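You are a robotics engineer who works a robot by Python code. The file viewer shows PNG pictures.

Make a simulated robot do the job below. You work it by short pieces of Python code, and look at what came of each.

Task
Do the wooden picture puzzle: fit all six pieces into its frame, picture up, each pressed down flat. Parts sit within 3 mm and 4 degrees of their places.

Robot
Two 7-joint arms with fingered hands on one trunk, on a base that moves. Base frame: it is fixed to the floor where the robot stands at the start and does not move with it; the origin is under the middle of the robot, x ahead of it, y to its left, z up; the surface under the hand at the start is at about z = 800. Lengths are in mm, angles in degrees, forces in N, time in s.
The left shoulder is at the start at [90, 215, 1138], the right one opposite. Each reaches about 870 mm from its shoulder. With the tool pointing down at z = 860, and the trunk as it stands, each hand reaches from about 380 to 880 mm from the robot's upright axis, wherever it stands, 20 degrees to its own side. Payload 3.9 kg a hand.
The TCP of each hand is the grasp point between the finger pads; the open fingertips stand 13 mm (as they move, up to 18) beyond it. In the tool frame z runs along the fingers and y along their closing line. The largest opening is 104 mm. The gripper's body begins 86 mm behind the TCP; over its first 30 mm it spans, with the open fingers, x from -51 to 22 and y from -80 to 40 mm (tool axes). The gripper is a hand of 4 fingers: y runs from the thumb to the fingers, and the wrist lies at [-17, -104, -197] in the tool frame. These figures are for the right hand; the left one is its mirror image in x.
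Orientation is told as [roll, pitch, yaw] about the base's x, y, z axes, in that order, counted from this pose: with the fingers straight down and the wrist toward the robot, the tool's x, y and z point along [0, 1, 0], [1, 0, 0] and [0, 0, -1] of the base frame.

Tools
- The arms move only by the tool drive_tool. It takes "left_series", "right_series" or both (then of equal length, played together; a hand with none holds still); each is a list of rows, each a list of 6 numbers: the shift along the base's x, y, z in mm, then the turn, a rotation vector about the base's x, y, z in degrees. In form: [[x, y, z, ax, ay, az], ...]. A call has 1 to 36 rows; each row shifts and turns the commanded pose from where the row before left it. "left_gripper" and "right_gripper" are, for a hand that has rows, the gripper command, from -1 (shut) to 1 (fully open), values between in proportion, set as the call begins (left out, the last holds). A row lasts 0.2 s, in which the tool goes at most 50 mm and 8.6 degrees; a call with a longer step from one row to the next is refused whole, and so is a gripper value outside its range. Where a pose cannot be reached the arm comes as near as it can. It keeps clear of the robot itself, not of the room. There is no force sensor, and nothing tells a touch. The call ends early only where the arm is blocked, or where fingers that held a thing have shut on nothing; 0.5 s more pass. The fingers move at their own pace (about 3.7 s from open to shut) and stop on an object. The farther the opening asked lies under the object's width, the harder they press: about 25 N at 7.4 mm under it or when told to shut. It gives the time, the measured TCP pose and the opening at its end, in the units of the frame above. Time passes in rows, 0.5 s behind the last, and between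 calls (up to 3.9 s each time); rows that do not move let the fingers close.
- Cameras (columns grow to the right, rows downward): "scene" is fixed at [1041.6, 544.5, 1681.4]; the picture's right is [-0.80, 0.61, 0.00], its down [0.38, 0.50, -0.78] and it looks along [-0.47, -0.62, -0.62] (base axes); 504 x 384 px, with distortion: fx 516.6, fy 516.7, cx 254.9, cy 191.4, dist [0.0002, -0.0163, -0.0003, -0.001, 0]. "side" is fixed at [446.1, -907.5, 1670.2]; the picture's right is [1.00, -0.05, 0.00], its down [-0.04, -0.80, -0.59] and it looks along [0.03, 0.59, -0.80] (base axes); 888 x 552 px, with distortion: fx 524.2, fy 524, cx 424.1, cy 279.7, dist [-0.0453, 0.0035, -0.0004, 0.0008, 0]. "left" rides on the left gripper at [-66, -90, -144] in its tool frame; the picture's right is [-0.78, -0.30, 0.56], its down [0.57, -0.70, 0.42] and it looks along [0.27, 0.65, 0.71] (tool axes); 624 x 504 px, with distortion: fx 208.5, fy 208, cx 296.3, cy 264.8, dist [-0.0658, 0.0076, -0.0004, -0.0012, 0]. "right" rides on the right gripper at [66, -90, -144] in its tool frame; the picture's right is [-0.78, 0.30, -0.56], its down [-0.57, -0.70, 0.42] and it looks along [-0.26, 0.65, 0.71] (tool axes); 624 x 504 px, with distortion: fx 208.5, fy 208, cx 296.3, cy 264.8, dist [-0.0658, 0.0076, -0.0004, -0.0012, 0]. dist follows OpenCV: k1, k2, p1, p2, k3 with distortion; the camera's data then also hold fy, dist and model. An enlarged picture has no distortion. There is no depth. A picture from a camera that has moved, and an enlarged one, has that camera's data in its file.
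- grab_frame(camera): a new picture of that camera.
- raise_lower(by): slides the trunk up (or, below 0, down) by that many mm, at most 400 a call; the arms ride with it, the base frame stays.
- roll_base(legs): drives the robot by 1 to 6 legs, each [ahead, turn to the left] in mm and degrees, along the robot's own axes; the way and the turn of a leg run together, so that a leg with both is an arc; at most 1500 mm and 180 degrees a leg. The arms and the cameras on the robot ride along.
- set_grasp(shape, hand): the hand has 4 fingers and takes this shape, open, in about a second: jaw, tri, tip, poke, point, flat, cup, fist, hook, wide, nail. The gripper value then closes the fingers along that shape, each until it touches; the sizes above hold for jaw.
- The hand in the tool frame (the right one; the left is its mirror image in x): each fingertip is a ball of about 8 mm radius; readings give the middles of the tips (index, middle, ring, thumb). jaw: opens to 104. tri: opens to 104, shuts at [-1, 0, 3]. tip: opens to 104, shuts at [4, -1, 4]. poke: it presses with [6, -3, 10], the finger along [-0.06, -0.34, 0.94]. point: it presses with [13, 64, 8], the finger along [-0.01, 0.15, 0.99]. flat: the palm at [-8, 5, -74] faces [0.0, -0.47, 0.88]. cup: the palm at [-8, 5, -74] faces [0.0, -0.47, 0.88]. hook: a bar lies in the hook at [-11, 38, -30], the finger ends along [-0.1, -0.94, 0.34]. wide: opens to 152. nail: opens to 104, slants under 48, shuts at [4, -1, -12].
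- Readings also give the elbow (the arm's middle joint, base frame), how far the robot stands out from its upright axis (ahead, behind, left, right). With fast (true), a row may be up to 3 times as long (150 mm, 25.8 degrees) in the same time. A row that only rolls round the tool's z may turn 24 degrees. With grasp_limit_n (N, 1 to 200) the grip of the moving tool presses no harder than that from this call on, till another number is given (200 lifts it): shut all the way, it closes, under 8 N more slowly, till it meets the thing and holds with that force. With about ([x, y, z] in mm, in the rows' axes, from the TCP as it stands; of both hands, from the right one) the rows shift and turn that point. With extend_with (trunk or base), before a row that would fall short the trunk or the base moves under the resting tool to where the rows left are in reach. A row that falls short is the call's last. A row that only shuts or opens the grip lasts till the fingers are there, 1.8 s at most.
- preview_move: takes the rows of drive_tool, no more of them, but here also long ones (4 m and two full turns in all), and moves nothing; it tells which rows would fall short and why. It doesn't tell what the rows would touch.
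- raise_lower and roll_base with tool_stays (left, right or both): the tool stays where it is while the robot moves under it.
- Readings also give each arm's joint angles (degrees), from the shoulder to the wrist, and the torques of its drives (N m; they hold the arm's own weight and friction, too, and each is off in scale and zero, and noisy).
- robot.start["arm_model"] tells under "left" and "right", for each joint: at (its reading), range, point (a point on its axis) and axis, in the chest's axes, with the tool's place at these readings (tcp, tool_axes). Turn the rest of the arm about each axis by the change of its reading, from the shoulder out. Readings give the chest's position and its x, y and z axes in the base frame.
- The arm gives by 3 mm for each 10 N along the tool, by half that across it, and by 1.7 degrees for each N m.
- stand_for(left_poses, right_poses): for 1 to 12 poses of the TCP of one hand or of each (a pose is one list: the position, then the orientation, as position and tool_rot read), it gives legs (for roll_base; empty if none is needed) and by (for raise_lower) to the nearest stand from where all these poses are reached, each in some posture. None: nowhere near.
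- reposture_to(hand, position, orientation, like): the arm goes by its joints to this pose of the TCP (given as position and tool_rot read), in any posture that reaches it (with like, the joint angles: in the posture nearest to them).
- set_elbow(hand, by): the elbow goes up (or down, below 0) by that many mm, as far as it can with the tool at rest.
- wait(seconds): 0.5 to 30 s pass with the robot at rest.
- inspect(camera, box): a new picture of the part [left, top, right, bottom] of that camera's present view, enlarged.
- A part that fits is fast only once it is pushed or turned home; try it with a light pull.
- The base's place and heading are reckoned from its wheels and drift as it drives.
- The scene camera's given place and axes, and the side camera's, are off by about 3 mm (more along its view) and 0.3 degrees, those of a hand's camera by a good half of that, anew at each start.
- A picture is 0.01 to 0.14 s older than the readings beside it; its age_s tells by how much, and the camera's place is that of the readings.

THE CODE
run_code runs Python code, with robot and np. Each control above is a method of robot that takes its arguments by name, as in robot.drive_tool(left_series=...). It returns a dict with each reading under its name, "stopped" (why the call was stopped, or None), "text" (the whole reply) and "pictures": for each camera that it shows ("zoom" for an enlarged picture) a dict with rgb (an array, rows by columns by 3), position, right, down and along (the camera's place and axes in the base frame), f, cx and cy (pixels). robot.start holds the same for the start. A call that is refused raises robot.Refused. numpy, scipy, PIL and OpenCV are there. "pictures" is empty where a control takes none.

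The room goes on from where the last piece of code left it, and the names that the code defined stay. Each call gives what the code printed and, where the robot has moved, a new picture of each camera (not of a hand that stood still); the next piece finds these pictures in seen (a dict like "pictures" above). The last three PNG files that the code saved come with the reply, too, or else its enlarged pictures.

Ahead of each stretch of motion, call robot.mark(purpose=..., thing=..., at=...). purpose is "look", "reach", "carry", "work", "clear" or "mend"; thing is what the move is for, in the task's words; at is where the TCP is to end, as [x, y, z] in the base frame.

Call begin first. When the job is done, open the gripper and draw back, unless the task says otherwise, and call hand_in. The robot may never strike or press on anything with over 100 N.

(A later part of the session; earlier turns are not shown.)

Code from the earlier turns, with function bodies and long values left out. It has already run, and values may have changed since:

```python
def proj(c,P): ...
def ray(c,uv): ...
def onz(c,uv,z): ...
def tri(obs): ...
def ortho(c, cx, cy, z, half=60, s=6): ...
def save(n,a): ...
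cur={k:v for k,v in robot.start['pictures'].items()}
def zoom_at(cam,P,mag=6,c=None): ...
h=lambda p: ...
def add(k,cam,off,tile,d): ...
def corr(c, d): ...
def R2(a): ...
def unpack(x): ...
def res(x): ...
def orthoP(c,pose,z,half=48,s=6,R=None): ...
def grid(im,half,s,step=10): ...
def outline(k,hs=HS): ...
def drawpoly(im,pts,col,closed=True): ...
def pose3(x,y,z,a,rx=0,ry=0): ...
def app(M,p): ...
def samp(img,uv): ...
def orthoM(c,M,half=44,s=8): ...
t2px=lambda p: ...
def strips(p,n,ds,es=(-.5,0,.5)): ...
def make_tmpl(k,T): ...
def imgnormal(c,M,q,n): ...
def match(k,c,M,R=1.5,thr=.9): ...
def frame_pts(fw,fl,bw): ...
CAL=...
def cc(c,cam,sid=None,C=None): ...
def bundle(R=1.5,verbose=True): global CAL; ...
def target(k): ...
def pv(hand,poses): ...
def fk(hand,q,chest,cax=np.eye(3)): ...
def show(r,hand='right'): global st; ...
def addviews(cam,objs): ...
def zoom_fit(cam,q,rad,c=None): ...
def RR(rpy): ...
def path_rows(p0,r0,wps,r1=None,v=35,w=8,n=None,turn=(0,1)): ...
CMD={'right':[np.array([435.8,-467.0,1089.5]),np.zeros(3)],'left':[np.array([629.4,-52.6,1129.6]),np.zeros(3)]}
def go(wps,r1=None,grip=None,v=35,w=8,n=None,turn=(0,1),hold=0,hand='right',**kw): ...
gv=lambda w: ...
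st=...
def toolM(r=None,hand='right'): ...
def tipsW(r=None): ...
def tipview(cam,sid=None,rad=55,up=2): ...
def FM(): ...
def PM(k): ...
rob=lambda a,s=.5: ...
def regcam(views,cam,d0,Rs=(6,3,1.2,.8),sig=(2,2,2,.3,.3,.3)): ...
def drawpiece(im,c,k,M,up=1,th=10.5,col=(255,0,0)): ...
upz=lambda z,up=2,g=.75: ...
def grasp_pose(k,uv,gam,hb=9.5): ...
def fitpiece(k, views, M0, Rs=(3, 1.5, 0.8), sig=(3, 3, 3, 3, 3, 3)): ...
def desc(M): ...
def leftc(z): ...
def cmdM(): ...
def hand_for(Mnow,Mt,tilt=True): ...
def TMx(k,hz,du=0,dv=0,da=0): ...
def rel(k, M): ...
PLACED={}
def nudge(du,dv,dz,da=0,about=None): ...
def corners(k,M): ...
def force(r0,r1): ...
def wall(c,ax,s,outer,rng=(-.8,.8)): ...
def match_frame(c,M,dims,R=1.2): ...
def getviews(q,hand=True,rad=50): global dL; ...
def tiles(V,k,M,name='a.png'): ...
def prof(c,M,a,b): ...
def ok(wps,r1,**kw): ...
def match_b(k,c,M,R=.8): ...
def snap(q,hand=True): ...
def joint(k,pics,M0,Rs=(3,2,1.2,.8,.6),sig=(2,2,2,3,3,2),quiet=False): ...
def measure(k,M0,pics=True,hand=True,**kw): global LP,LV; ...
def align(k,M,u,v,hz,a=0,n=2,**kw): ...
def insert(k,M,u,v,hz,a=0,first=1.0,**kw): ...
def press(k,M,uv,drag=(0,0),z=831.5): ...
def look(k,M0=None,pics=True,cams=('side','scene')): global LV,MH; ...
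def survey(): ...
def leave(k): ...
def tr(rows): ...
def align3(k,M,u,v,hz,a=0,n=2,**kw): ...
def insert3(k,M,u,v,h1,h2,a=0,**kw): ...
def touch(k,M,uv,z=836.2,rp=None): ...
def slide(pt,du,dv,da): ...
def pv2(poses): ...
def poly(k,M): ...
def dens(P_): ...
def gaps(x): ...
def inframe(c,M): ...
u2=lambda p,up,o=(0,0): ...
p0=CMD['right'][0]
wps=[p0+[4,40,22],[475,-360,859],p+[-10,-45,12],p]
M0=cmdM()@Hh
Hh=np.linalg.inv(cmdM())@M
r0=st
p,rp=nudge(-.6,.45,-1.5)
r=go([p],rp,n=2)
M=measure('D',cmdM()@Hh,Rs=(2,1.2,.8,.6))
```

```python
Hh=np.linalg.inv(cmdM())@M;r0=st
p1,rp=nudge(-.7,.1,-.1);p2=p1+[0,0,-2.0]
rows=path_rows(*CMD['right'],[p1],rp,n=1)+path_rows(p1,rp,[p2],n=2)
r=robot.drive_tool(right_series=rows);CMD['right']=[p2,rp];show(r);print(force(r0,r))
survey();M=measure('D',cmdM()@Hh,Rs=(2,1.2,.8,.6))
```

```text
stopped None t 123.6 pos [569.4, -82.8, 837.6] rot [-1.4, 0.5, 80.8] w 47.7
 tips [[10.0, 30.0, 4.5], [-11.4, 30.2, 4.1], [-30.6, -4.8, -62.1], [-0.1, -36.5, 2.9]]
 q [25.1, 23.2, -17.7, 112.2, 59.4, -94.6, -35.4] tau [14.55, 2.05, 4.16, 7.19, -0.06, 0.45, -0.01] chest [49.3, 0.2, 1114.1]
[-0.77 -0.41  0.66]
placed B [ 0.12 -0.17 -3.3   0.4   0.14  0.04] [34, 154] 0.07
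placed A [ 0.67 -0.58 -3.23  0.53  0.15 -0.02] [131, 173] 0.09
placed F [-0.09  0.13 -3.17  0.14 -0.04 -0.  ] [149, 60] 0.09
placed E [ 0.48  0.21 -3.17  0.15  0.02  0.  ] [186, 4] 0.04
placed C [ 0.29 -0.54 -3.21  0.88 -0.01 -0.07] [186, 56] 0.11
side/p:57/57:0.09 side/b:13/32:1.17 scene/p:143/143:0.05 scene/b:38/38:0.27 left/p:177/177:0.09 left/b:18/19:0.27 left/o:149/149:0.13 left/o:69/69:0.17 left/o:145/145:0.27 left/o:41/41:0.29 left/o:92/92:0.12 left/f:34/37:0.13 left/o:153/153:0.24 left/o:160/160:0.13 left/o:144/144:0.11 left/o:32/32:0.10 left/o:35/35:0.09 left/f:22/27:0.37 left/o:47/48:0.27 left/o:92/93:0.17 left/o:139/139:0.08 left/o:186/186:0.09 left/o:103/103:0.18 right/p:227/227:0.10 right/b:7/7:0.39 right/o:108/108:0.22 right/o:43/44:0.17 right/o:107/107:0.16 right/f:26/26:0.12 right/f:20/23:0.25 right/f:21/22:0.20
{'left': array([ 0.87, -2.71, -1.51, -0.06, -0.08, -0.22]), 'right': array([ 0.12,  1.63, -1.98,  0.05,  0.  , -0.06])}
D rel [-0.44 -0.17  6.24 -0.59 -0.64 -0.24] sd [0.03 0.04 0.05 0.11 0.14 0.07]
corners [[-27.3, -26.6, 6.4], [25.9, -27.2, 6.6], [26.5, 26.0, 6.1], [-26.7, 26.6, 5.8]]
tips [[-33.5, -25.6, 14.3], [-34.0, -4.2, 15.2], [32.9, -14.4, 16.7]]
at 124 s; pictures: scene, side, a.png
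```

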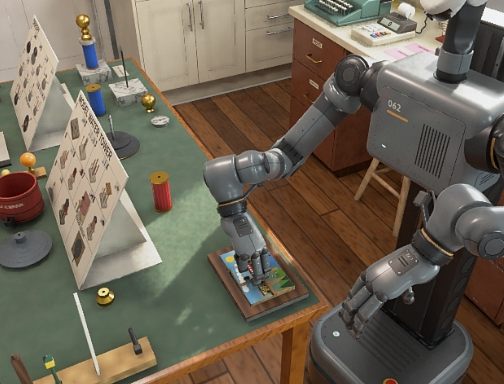

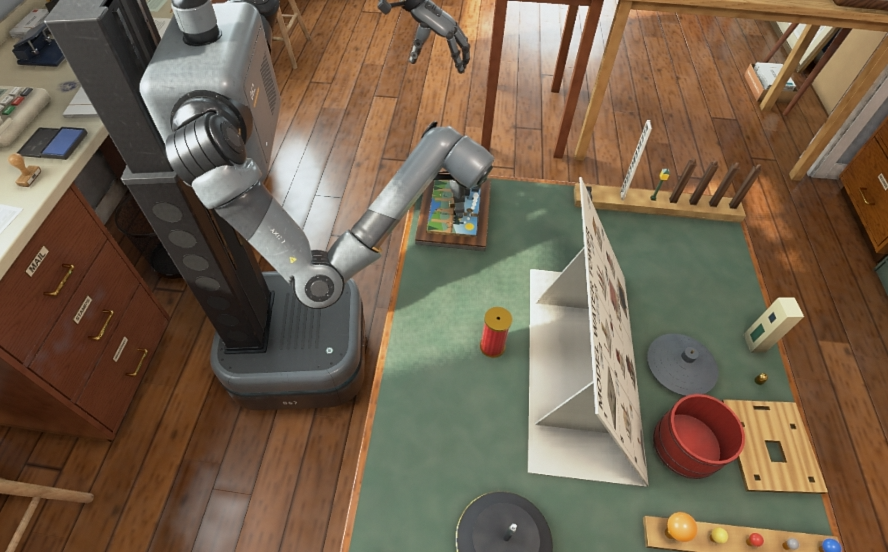

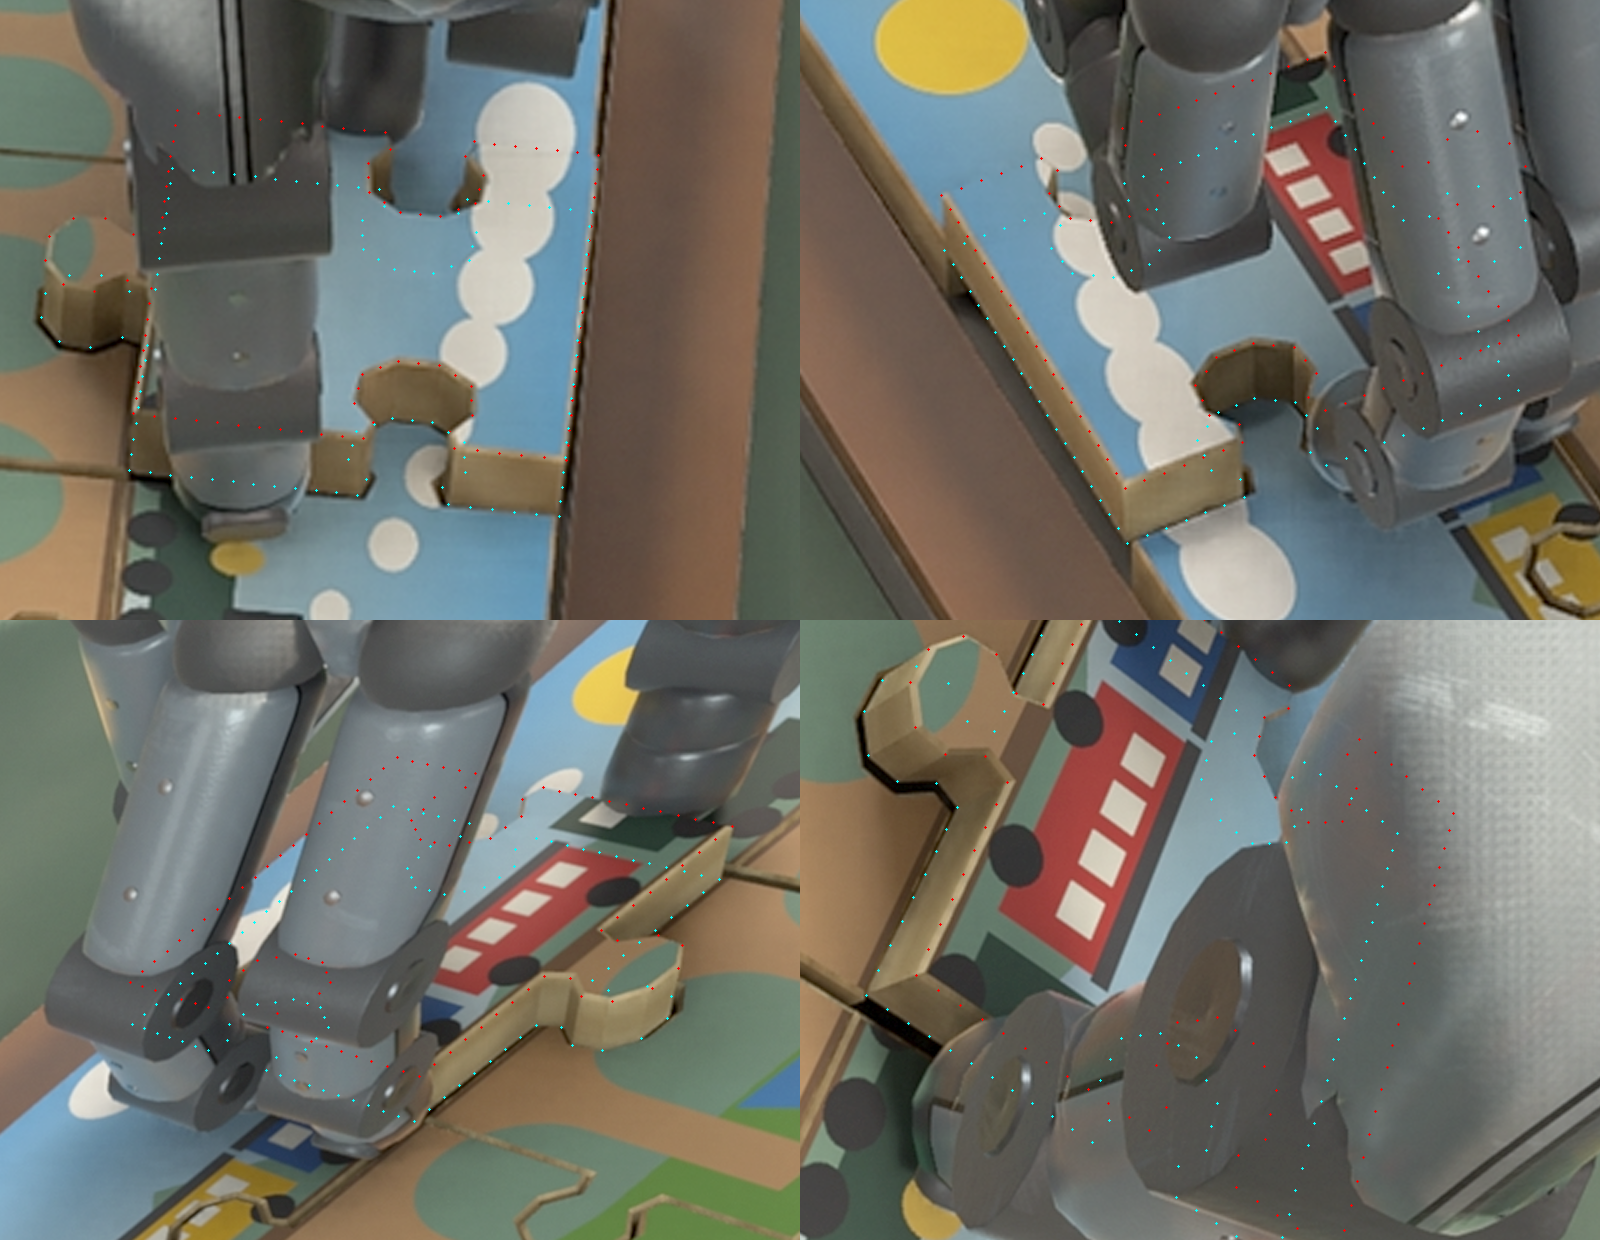

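```python
p,rp=nudge(.35,0,-.4)
r=go([p],rp,n=1,grip=gv(58))
survey();M=measure('D',TMx('D',-3.2))
```

```text
1 rows; cmd [569.46 -81.05 837.85] [-1.32  0.33 80.85]
stopped None t 124.8 pos [569.3, -82.8, 837.2] rot [-1.4, 0.4, 80.8] w 58.9
 tips [[9.7, 35.7, 3.5], [-11.4, 35.0, 3.9], [-30.6, -4.8, -62.1], [0.2, -38.9, 2.1]]
 q [25.0, 23.2, -17.7, 112.1, 59.4, -94.5, -35.5] tau [13.67, 2.48, 3.42, 6.88, -0.09, 0.44, -0.01] chest [49.1, 0.2, 1114.0]
placed B [ 0.19 -0.21 -3.39  0.58  0.31 -0.06] [40, 130] 0.11
placed A [ 0.63 -0.59 -3.24  0.53  0.13 -0.04] [125, 171] 0.1
placed F [-0.1   0.01 -3.18  0.09 -0.11 -0.02] [151, 56] 0.09
placed E [ 0.55  0.21 -3.1   0.15  0.02  0.01] [186, 7] 0.04
placed C [ 0.27 -0.35 -3.22  0.54 -0.01 -0.08] [180, 62] 0.1
side/p:58/58:0.09 side/b:21/36:0.67 scene/p:159/159:0.07 scene/b:46/47:0.23 left/p:201/201:0.08 left/b:14/17:0.30 left/o:120/125:0.38 left/o:99/99:0.25 left/o:154/154:0.20 left/o:38/38:0.45 left/o:105/105:0.11 left/f:32/37:0.26 left/o:122/125:0.44 left/o:160/160:0.15 left/o:154/154:0.17 left/o:30/30:0.33 left/o:48/48:0.13 left/f:22/27:0.42 left/o:29/29:0.28 left/o:91/91:0.17 left/o:158/158:0.16 left/o:183/183:0.16 left/o:118/118:0.18 right/p:225/225:0.09 right/b:13/14:0.24 right/o:53/69:0.47 right/o:101/102:0.25 right/o:56/56:0.34 right/o:97/97:0.18 right/f:26/26:0.18 right/f:18/23:0.22 right/f:22/23:0.30
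{'left': array([ 0.93, -2.56, -1.31, -0.04, -0.04, -0.24]), 'right': array([-0.46,  1.75, -2.35,  0.05, -0.13, -0.1 ])}
D rel [-0.04 -0.51 -3.25  0.94 -0.   -0.05] sd [0.03 0.04 0.05 0.1  0.14 0.07]
corners [[-26.2, -27.5, -3.3], [27.0, -26.7, -3.2], [26.1, 26.5, -3.2], [-27.1, 25.6, -3.3]]
tips [[-39.2, -25.5, 14.9], [-38.8, -4.4, 15.1], [35.3, -14.8, 17.1]]
at 125 s; pictures: scene, right, side, a.png
```

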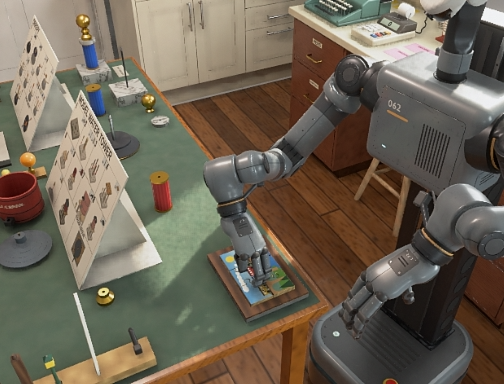

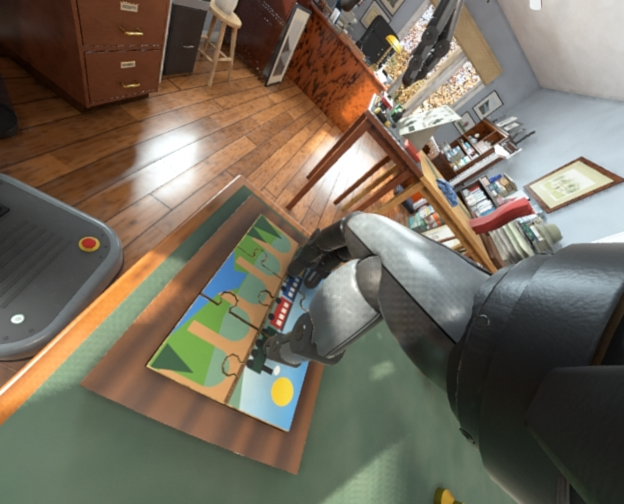

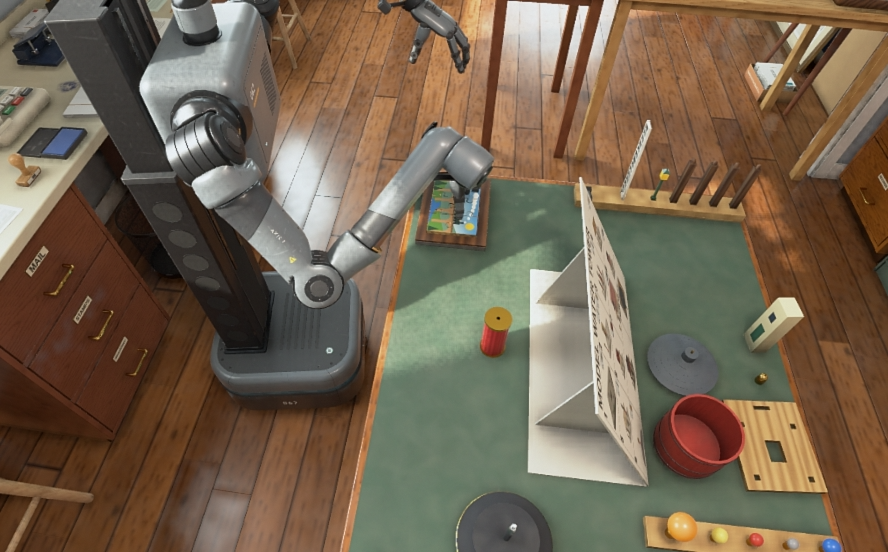

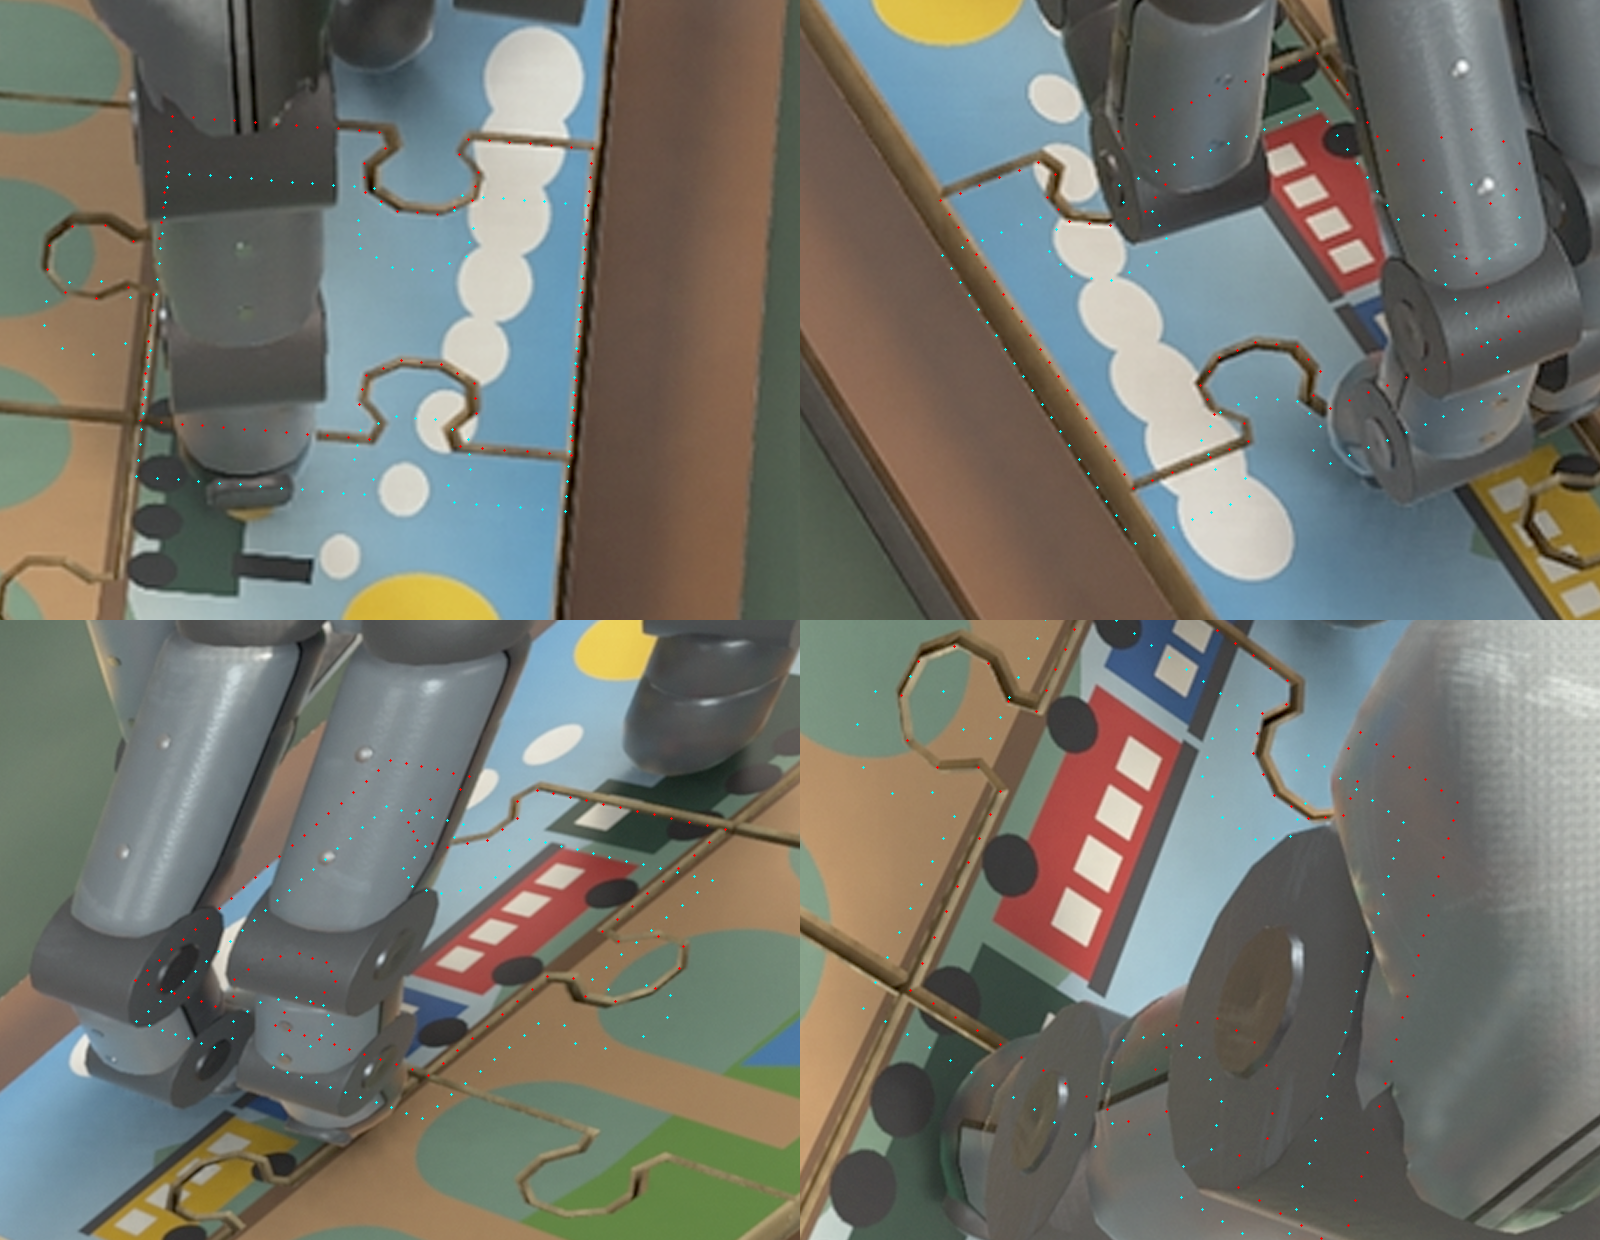

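```python
r0,pt=touch('D',M,(1,-5),z=831.5)
r1=go([pt],n=4);print(force(r0,r1));PLACED['D']=M
leave('D')
wps=[[560,-115,900],[420,-320,970]];ok(wps,[0,0,40],v=40)
robot.mark(purpose='clear',thing='wooden picture puzzle',at=wps[-1])
r=go(wps,[0,0,40],grip=1,v=30)
survey();survey()
zs={cam:zoom_fit(cam,FM()[:3,3],112) for cam in('side','scene')}
for cam,z in zs.items():
    i,uv,ni=match_frame(cc(z,cam),FM(),CAL['dims'],1.5);print(cam,'frame edge error px',len(i),np.median(abs(((proj(cc(z,cam),app(FM(),frame_pts(*CAL['dims'])[0][i]))-uv)*ni).sum(1))))
save('a.png',np.vstack([orthoM(cc(z,cam),pose3(*CAL['F'][:2],825.55,CAL['F'][2]-90),110,5)[140:960] for cam,z in zs.items()]))
now={c:robot.grab_frame(camera=c)['pictures'][c]['rgb'] for c in('side','scene')}
save('b.png',np.vstack([np.hstack([cur['side']['rgb'][100:,330:],now['side'][100:,330:]])[:,:1116],np.pad(np.hstack([cur['scene']['rgb'],now['scene']]),((0,0),(0,108),(0,0)))]))
```

```text
1 rows; cmd [569.46 -81.05 843.  ] [-1.32  0.33 80.85]
stopped None t 125.5 pos [570.3, -81.7, 841.1] rot [-1.4, 0.6, 80.9] w 60.2
 tips [[10.5, 36.7, 3.4], [-11.5, 36.4, 4.3], [-30.4, -6.4, -59.8], [0.2, -38.9, 2.1]]
 q [25.4, 23.3, -17.5, 112.5, 59.7, -95.1, -35.0] tau [15.12, 3.04, 4.17, 7.06, -0.1, 0.43, 0.02] chest [49.3, 0.3, 1114.0]
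8 rows; cmd [578.12 -89.14 841.5 ] [ 0.   -1.   80.85]
stopped None t 127.5 pos [579.5, -89.1, 841.9] rot [0.0, -0.7, 80.8] w 6.1
 tips [[7.9, 10.2, 4.1], [-11.1, 11.8, 4.5], [-29.5, -7.0, -53.3], [0.1, -13.3, 3.4]]
 q [26.2, 23.4, -15.6, 109.5, 62.2, -95.1, -36.6] tau [15.32, 2.62, 4.35, 7.09, -0.08, 0.57, -0.1] chest [49.3, 0.4, 1114.0]
4 rows; cmd [578.12 -89.14 831.5 ] [ 0.   -1.   80.85]
stopped None t 128.7 pos [578.3, -89.1, 837.5] rot [-0.2, -0.6, 80.7] w 6.6
 tips [[7.9, 10.2, 4.1], [-11.1, 11.8, 4.5], [-29.5, -7.0, -53.3], [0.3, -11.4, 2.9]]
 q [26.0, 23.5, -16.0, 109.2, 61.7, -94.6, -37.0] tau [9.89, 2.97, 0.73, 3.53, -0.04, -0.11, -0.12] chest [49.2, 0.5, 1114.5]
[ -0.03   1.99 -13.02]
1 rows; cmd [578.12 -89.14 845.5 ] [ 0.   -1.   80.85]
stopped None t 129.4 pos [577.3, -90.0, 843.2] rot [0.1, -0.7, 80.8] w 9.1
 tips [[8.0, 12.1, 4.2], [-11.1, 11.8, 4.5], [-29.5, -7.0, -53.3], [1.0, -12.9, 3.3]]
 q [26.6, 23.6, -15.6, 109.7, 62.4, -95.4, -36.2] tau [15.51, 2.83, 4.43, 7.17, 0.01, 0.56, -0.01] chest [49.2, -0.5, 1113.2]
19 rows; cmd [ 420. -320.  970.] [ 0.  0. 40.]
stopped None t 133.7 pos [421.6, -320.5, 969.0] rot [0.0, 0.2, 40.2] w 100.9
 tips [[11.9, 58.6, 1.9], [-11.6, 59.4, 4.4], [-29.5, -7.0, -53.3], [-0.3, -60.0, 1.1]]
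 q [-53.2, 77.9, 61.6, 143.8, 104.9, -61.5, -10.2] tau [4.06, 5.15, 6.76, -0.57, -0.55, 0.5, -0.01] chest [49.6, -0.5, 1113.1]
placed B [ 0.1  -0.08 -3.22  0.35  0.14  0.01] [200, 200] 0.14
placed A [ 0.63 -0.57 -3.24  0.5   0.11 -0.02] [177, 175] 0.1
placed F [-0.09 -0.04 -3.15 -0.   -0.03 -0.04] [159, 159] 0.13
placed E [ 0.42  0.14 -3.22  0.12  0.02 -0.  ] [166, 186] 0.1
placed C [ 0.23 -0.41 -3.22  0.51 -0.02 -0.11] [199, 199] 0.15
placed D [ 0.01 -0.56 -3.24  0.88  0.02  0.  ] [288, 288] 0.13
placed B [ 0.1  -0.08 -3.22  0.34  0.11  0.02] [200, 200] 0.14
placed A [ 0.63 -0.57 -3.24  0.5   0.11 -0.02] [177, 175] 0.09
placed F [-0.09 -0.04 -3.14 -0.   -0.   -0.03] [159, 159] 0.13
placed E [ 0.44  0.15 -3.2   0.13  0.01  0.02] [166, 186] 0.1
placed C [ 0.23 -0.41 -3.22  0.51 -0.02 -0.12] [199, 199] 0.14
placed D [ 0.01 -0.55 -3.24  0.88  0.03  0.01] [288, 288] 0.13
side frame edge error px 75 0.3790476569236147
scene frame edge error px 81 0.3875969673583507
at 134 s; pictures: scene, right, side, a.png, b.png
```

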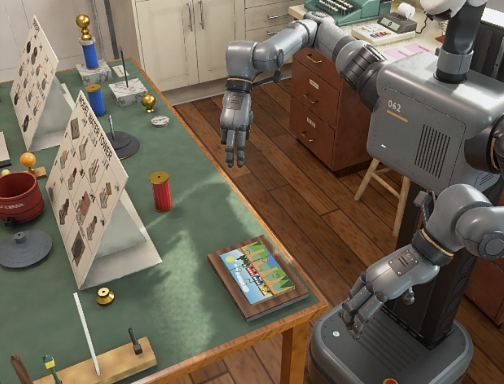

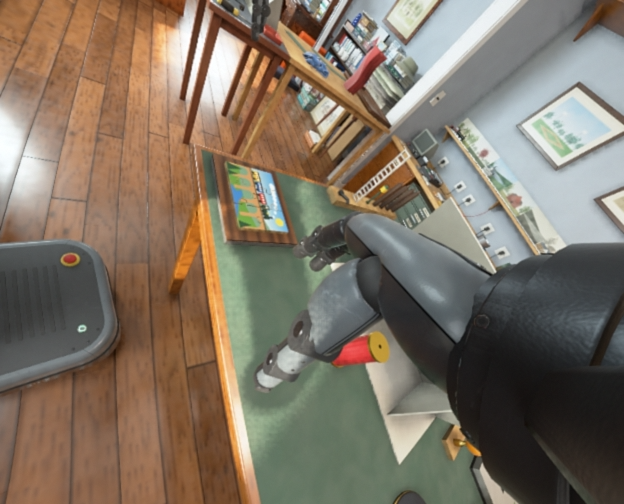

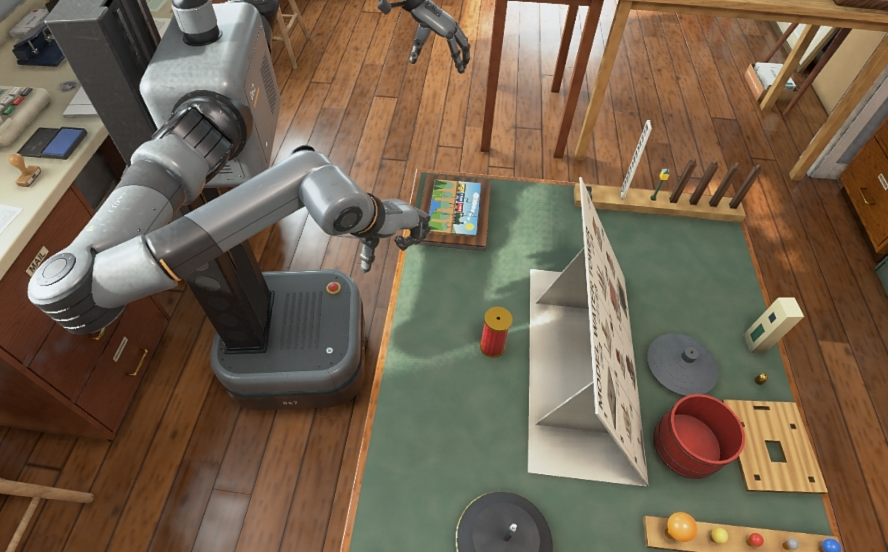

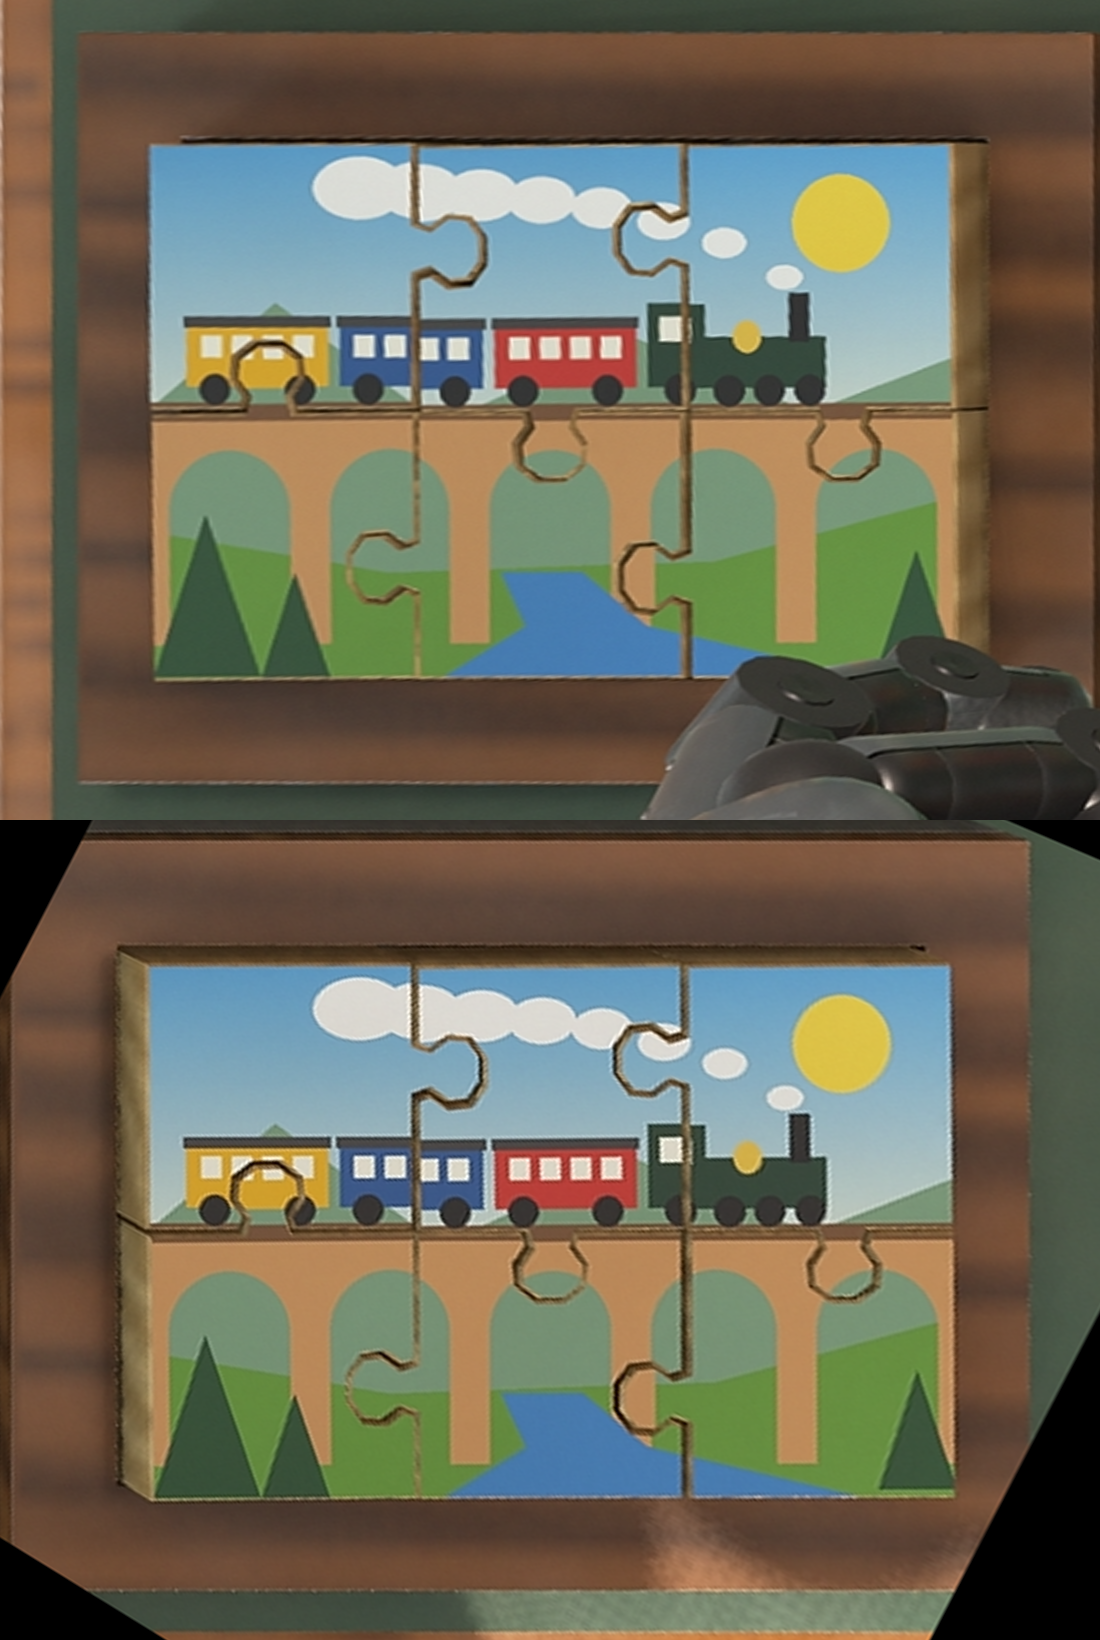

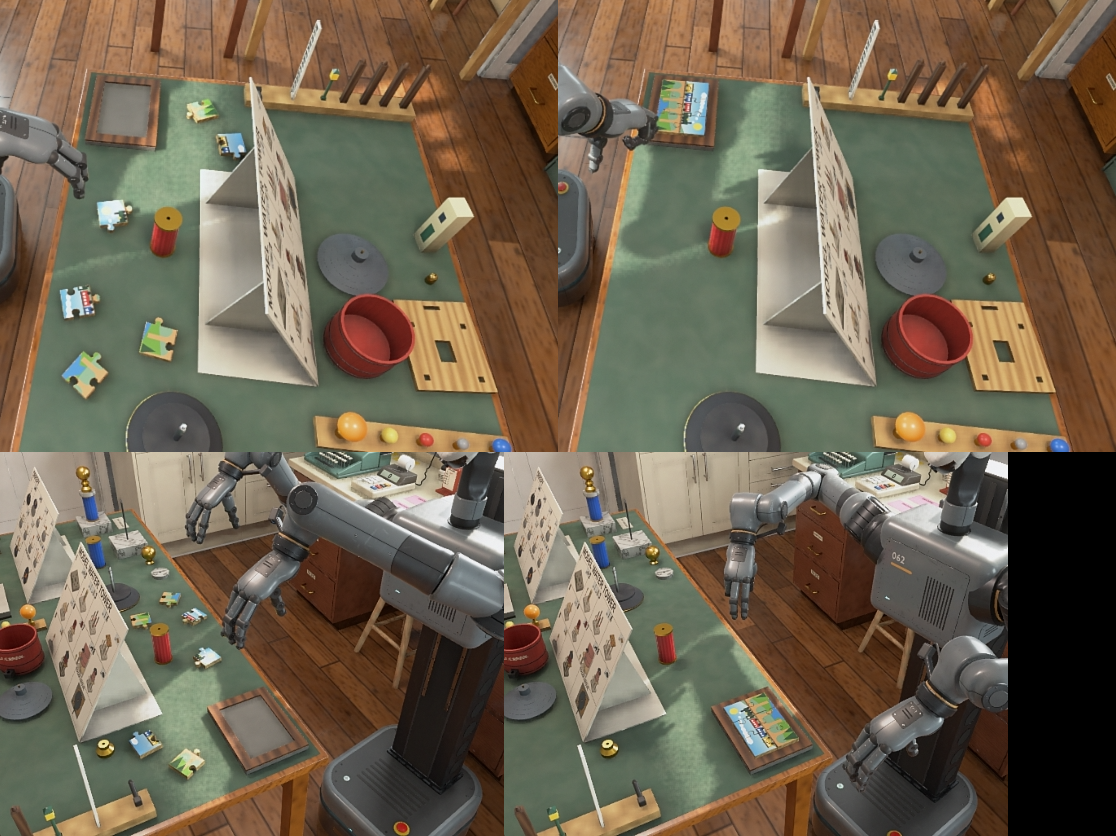

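Request:
hand_in()

```text
Handed in.
```

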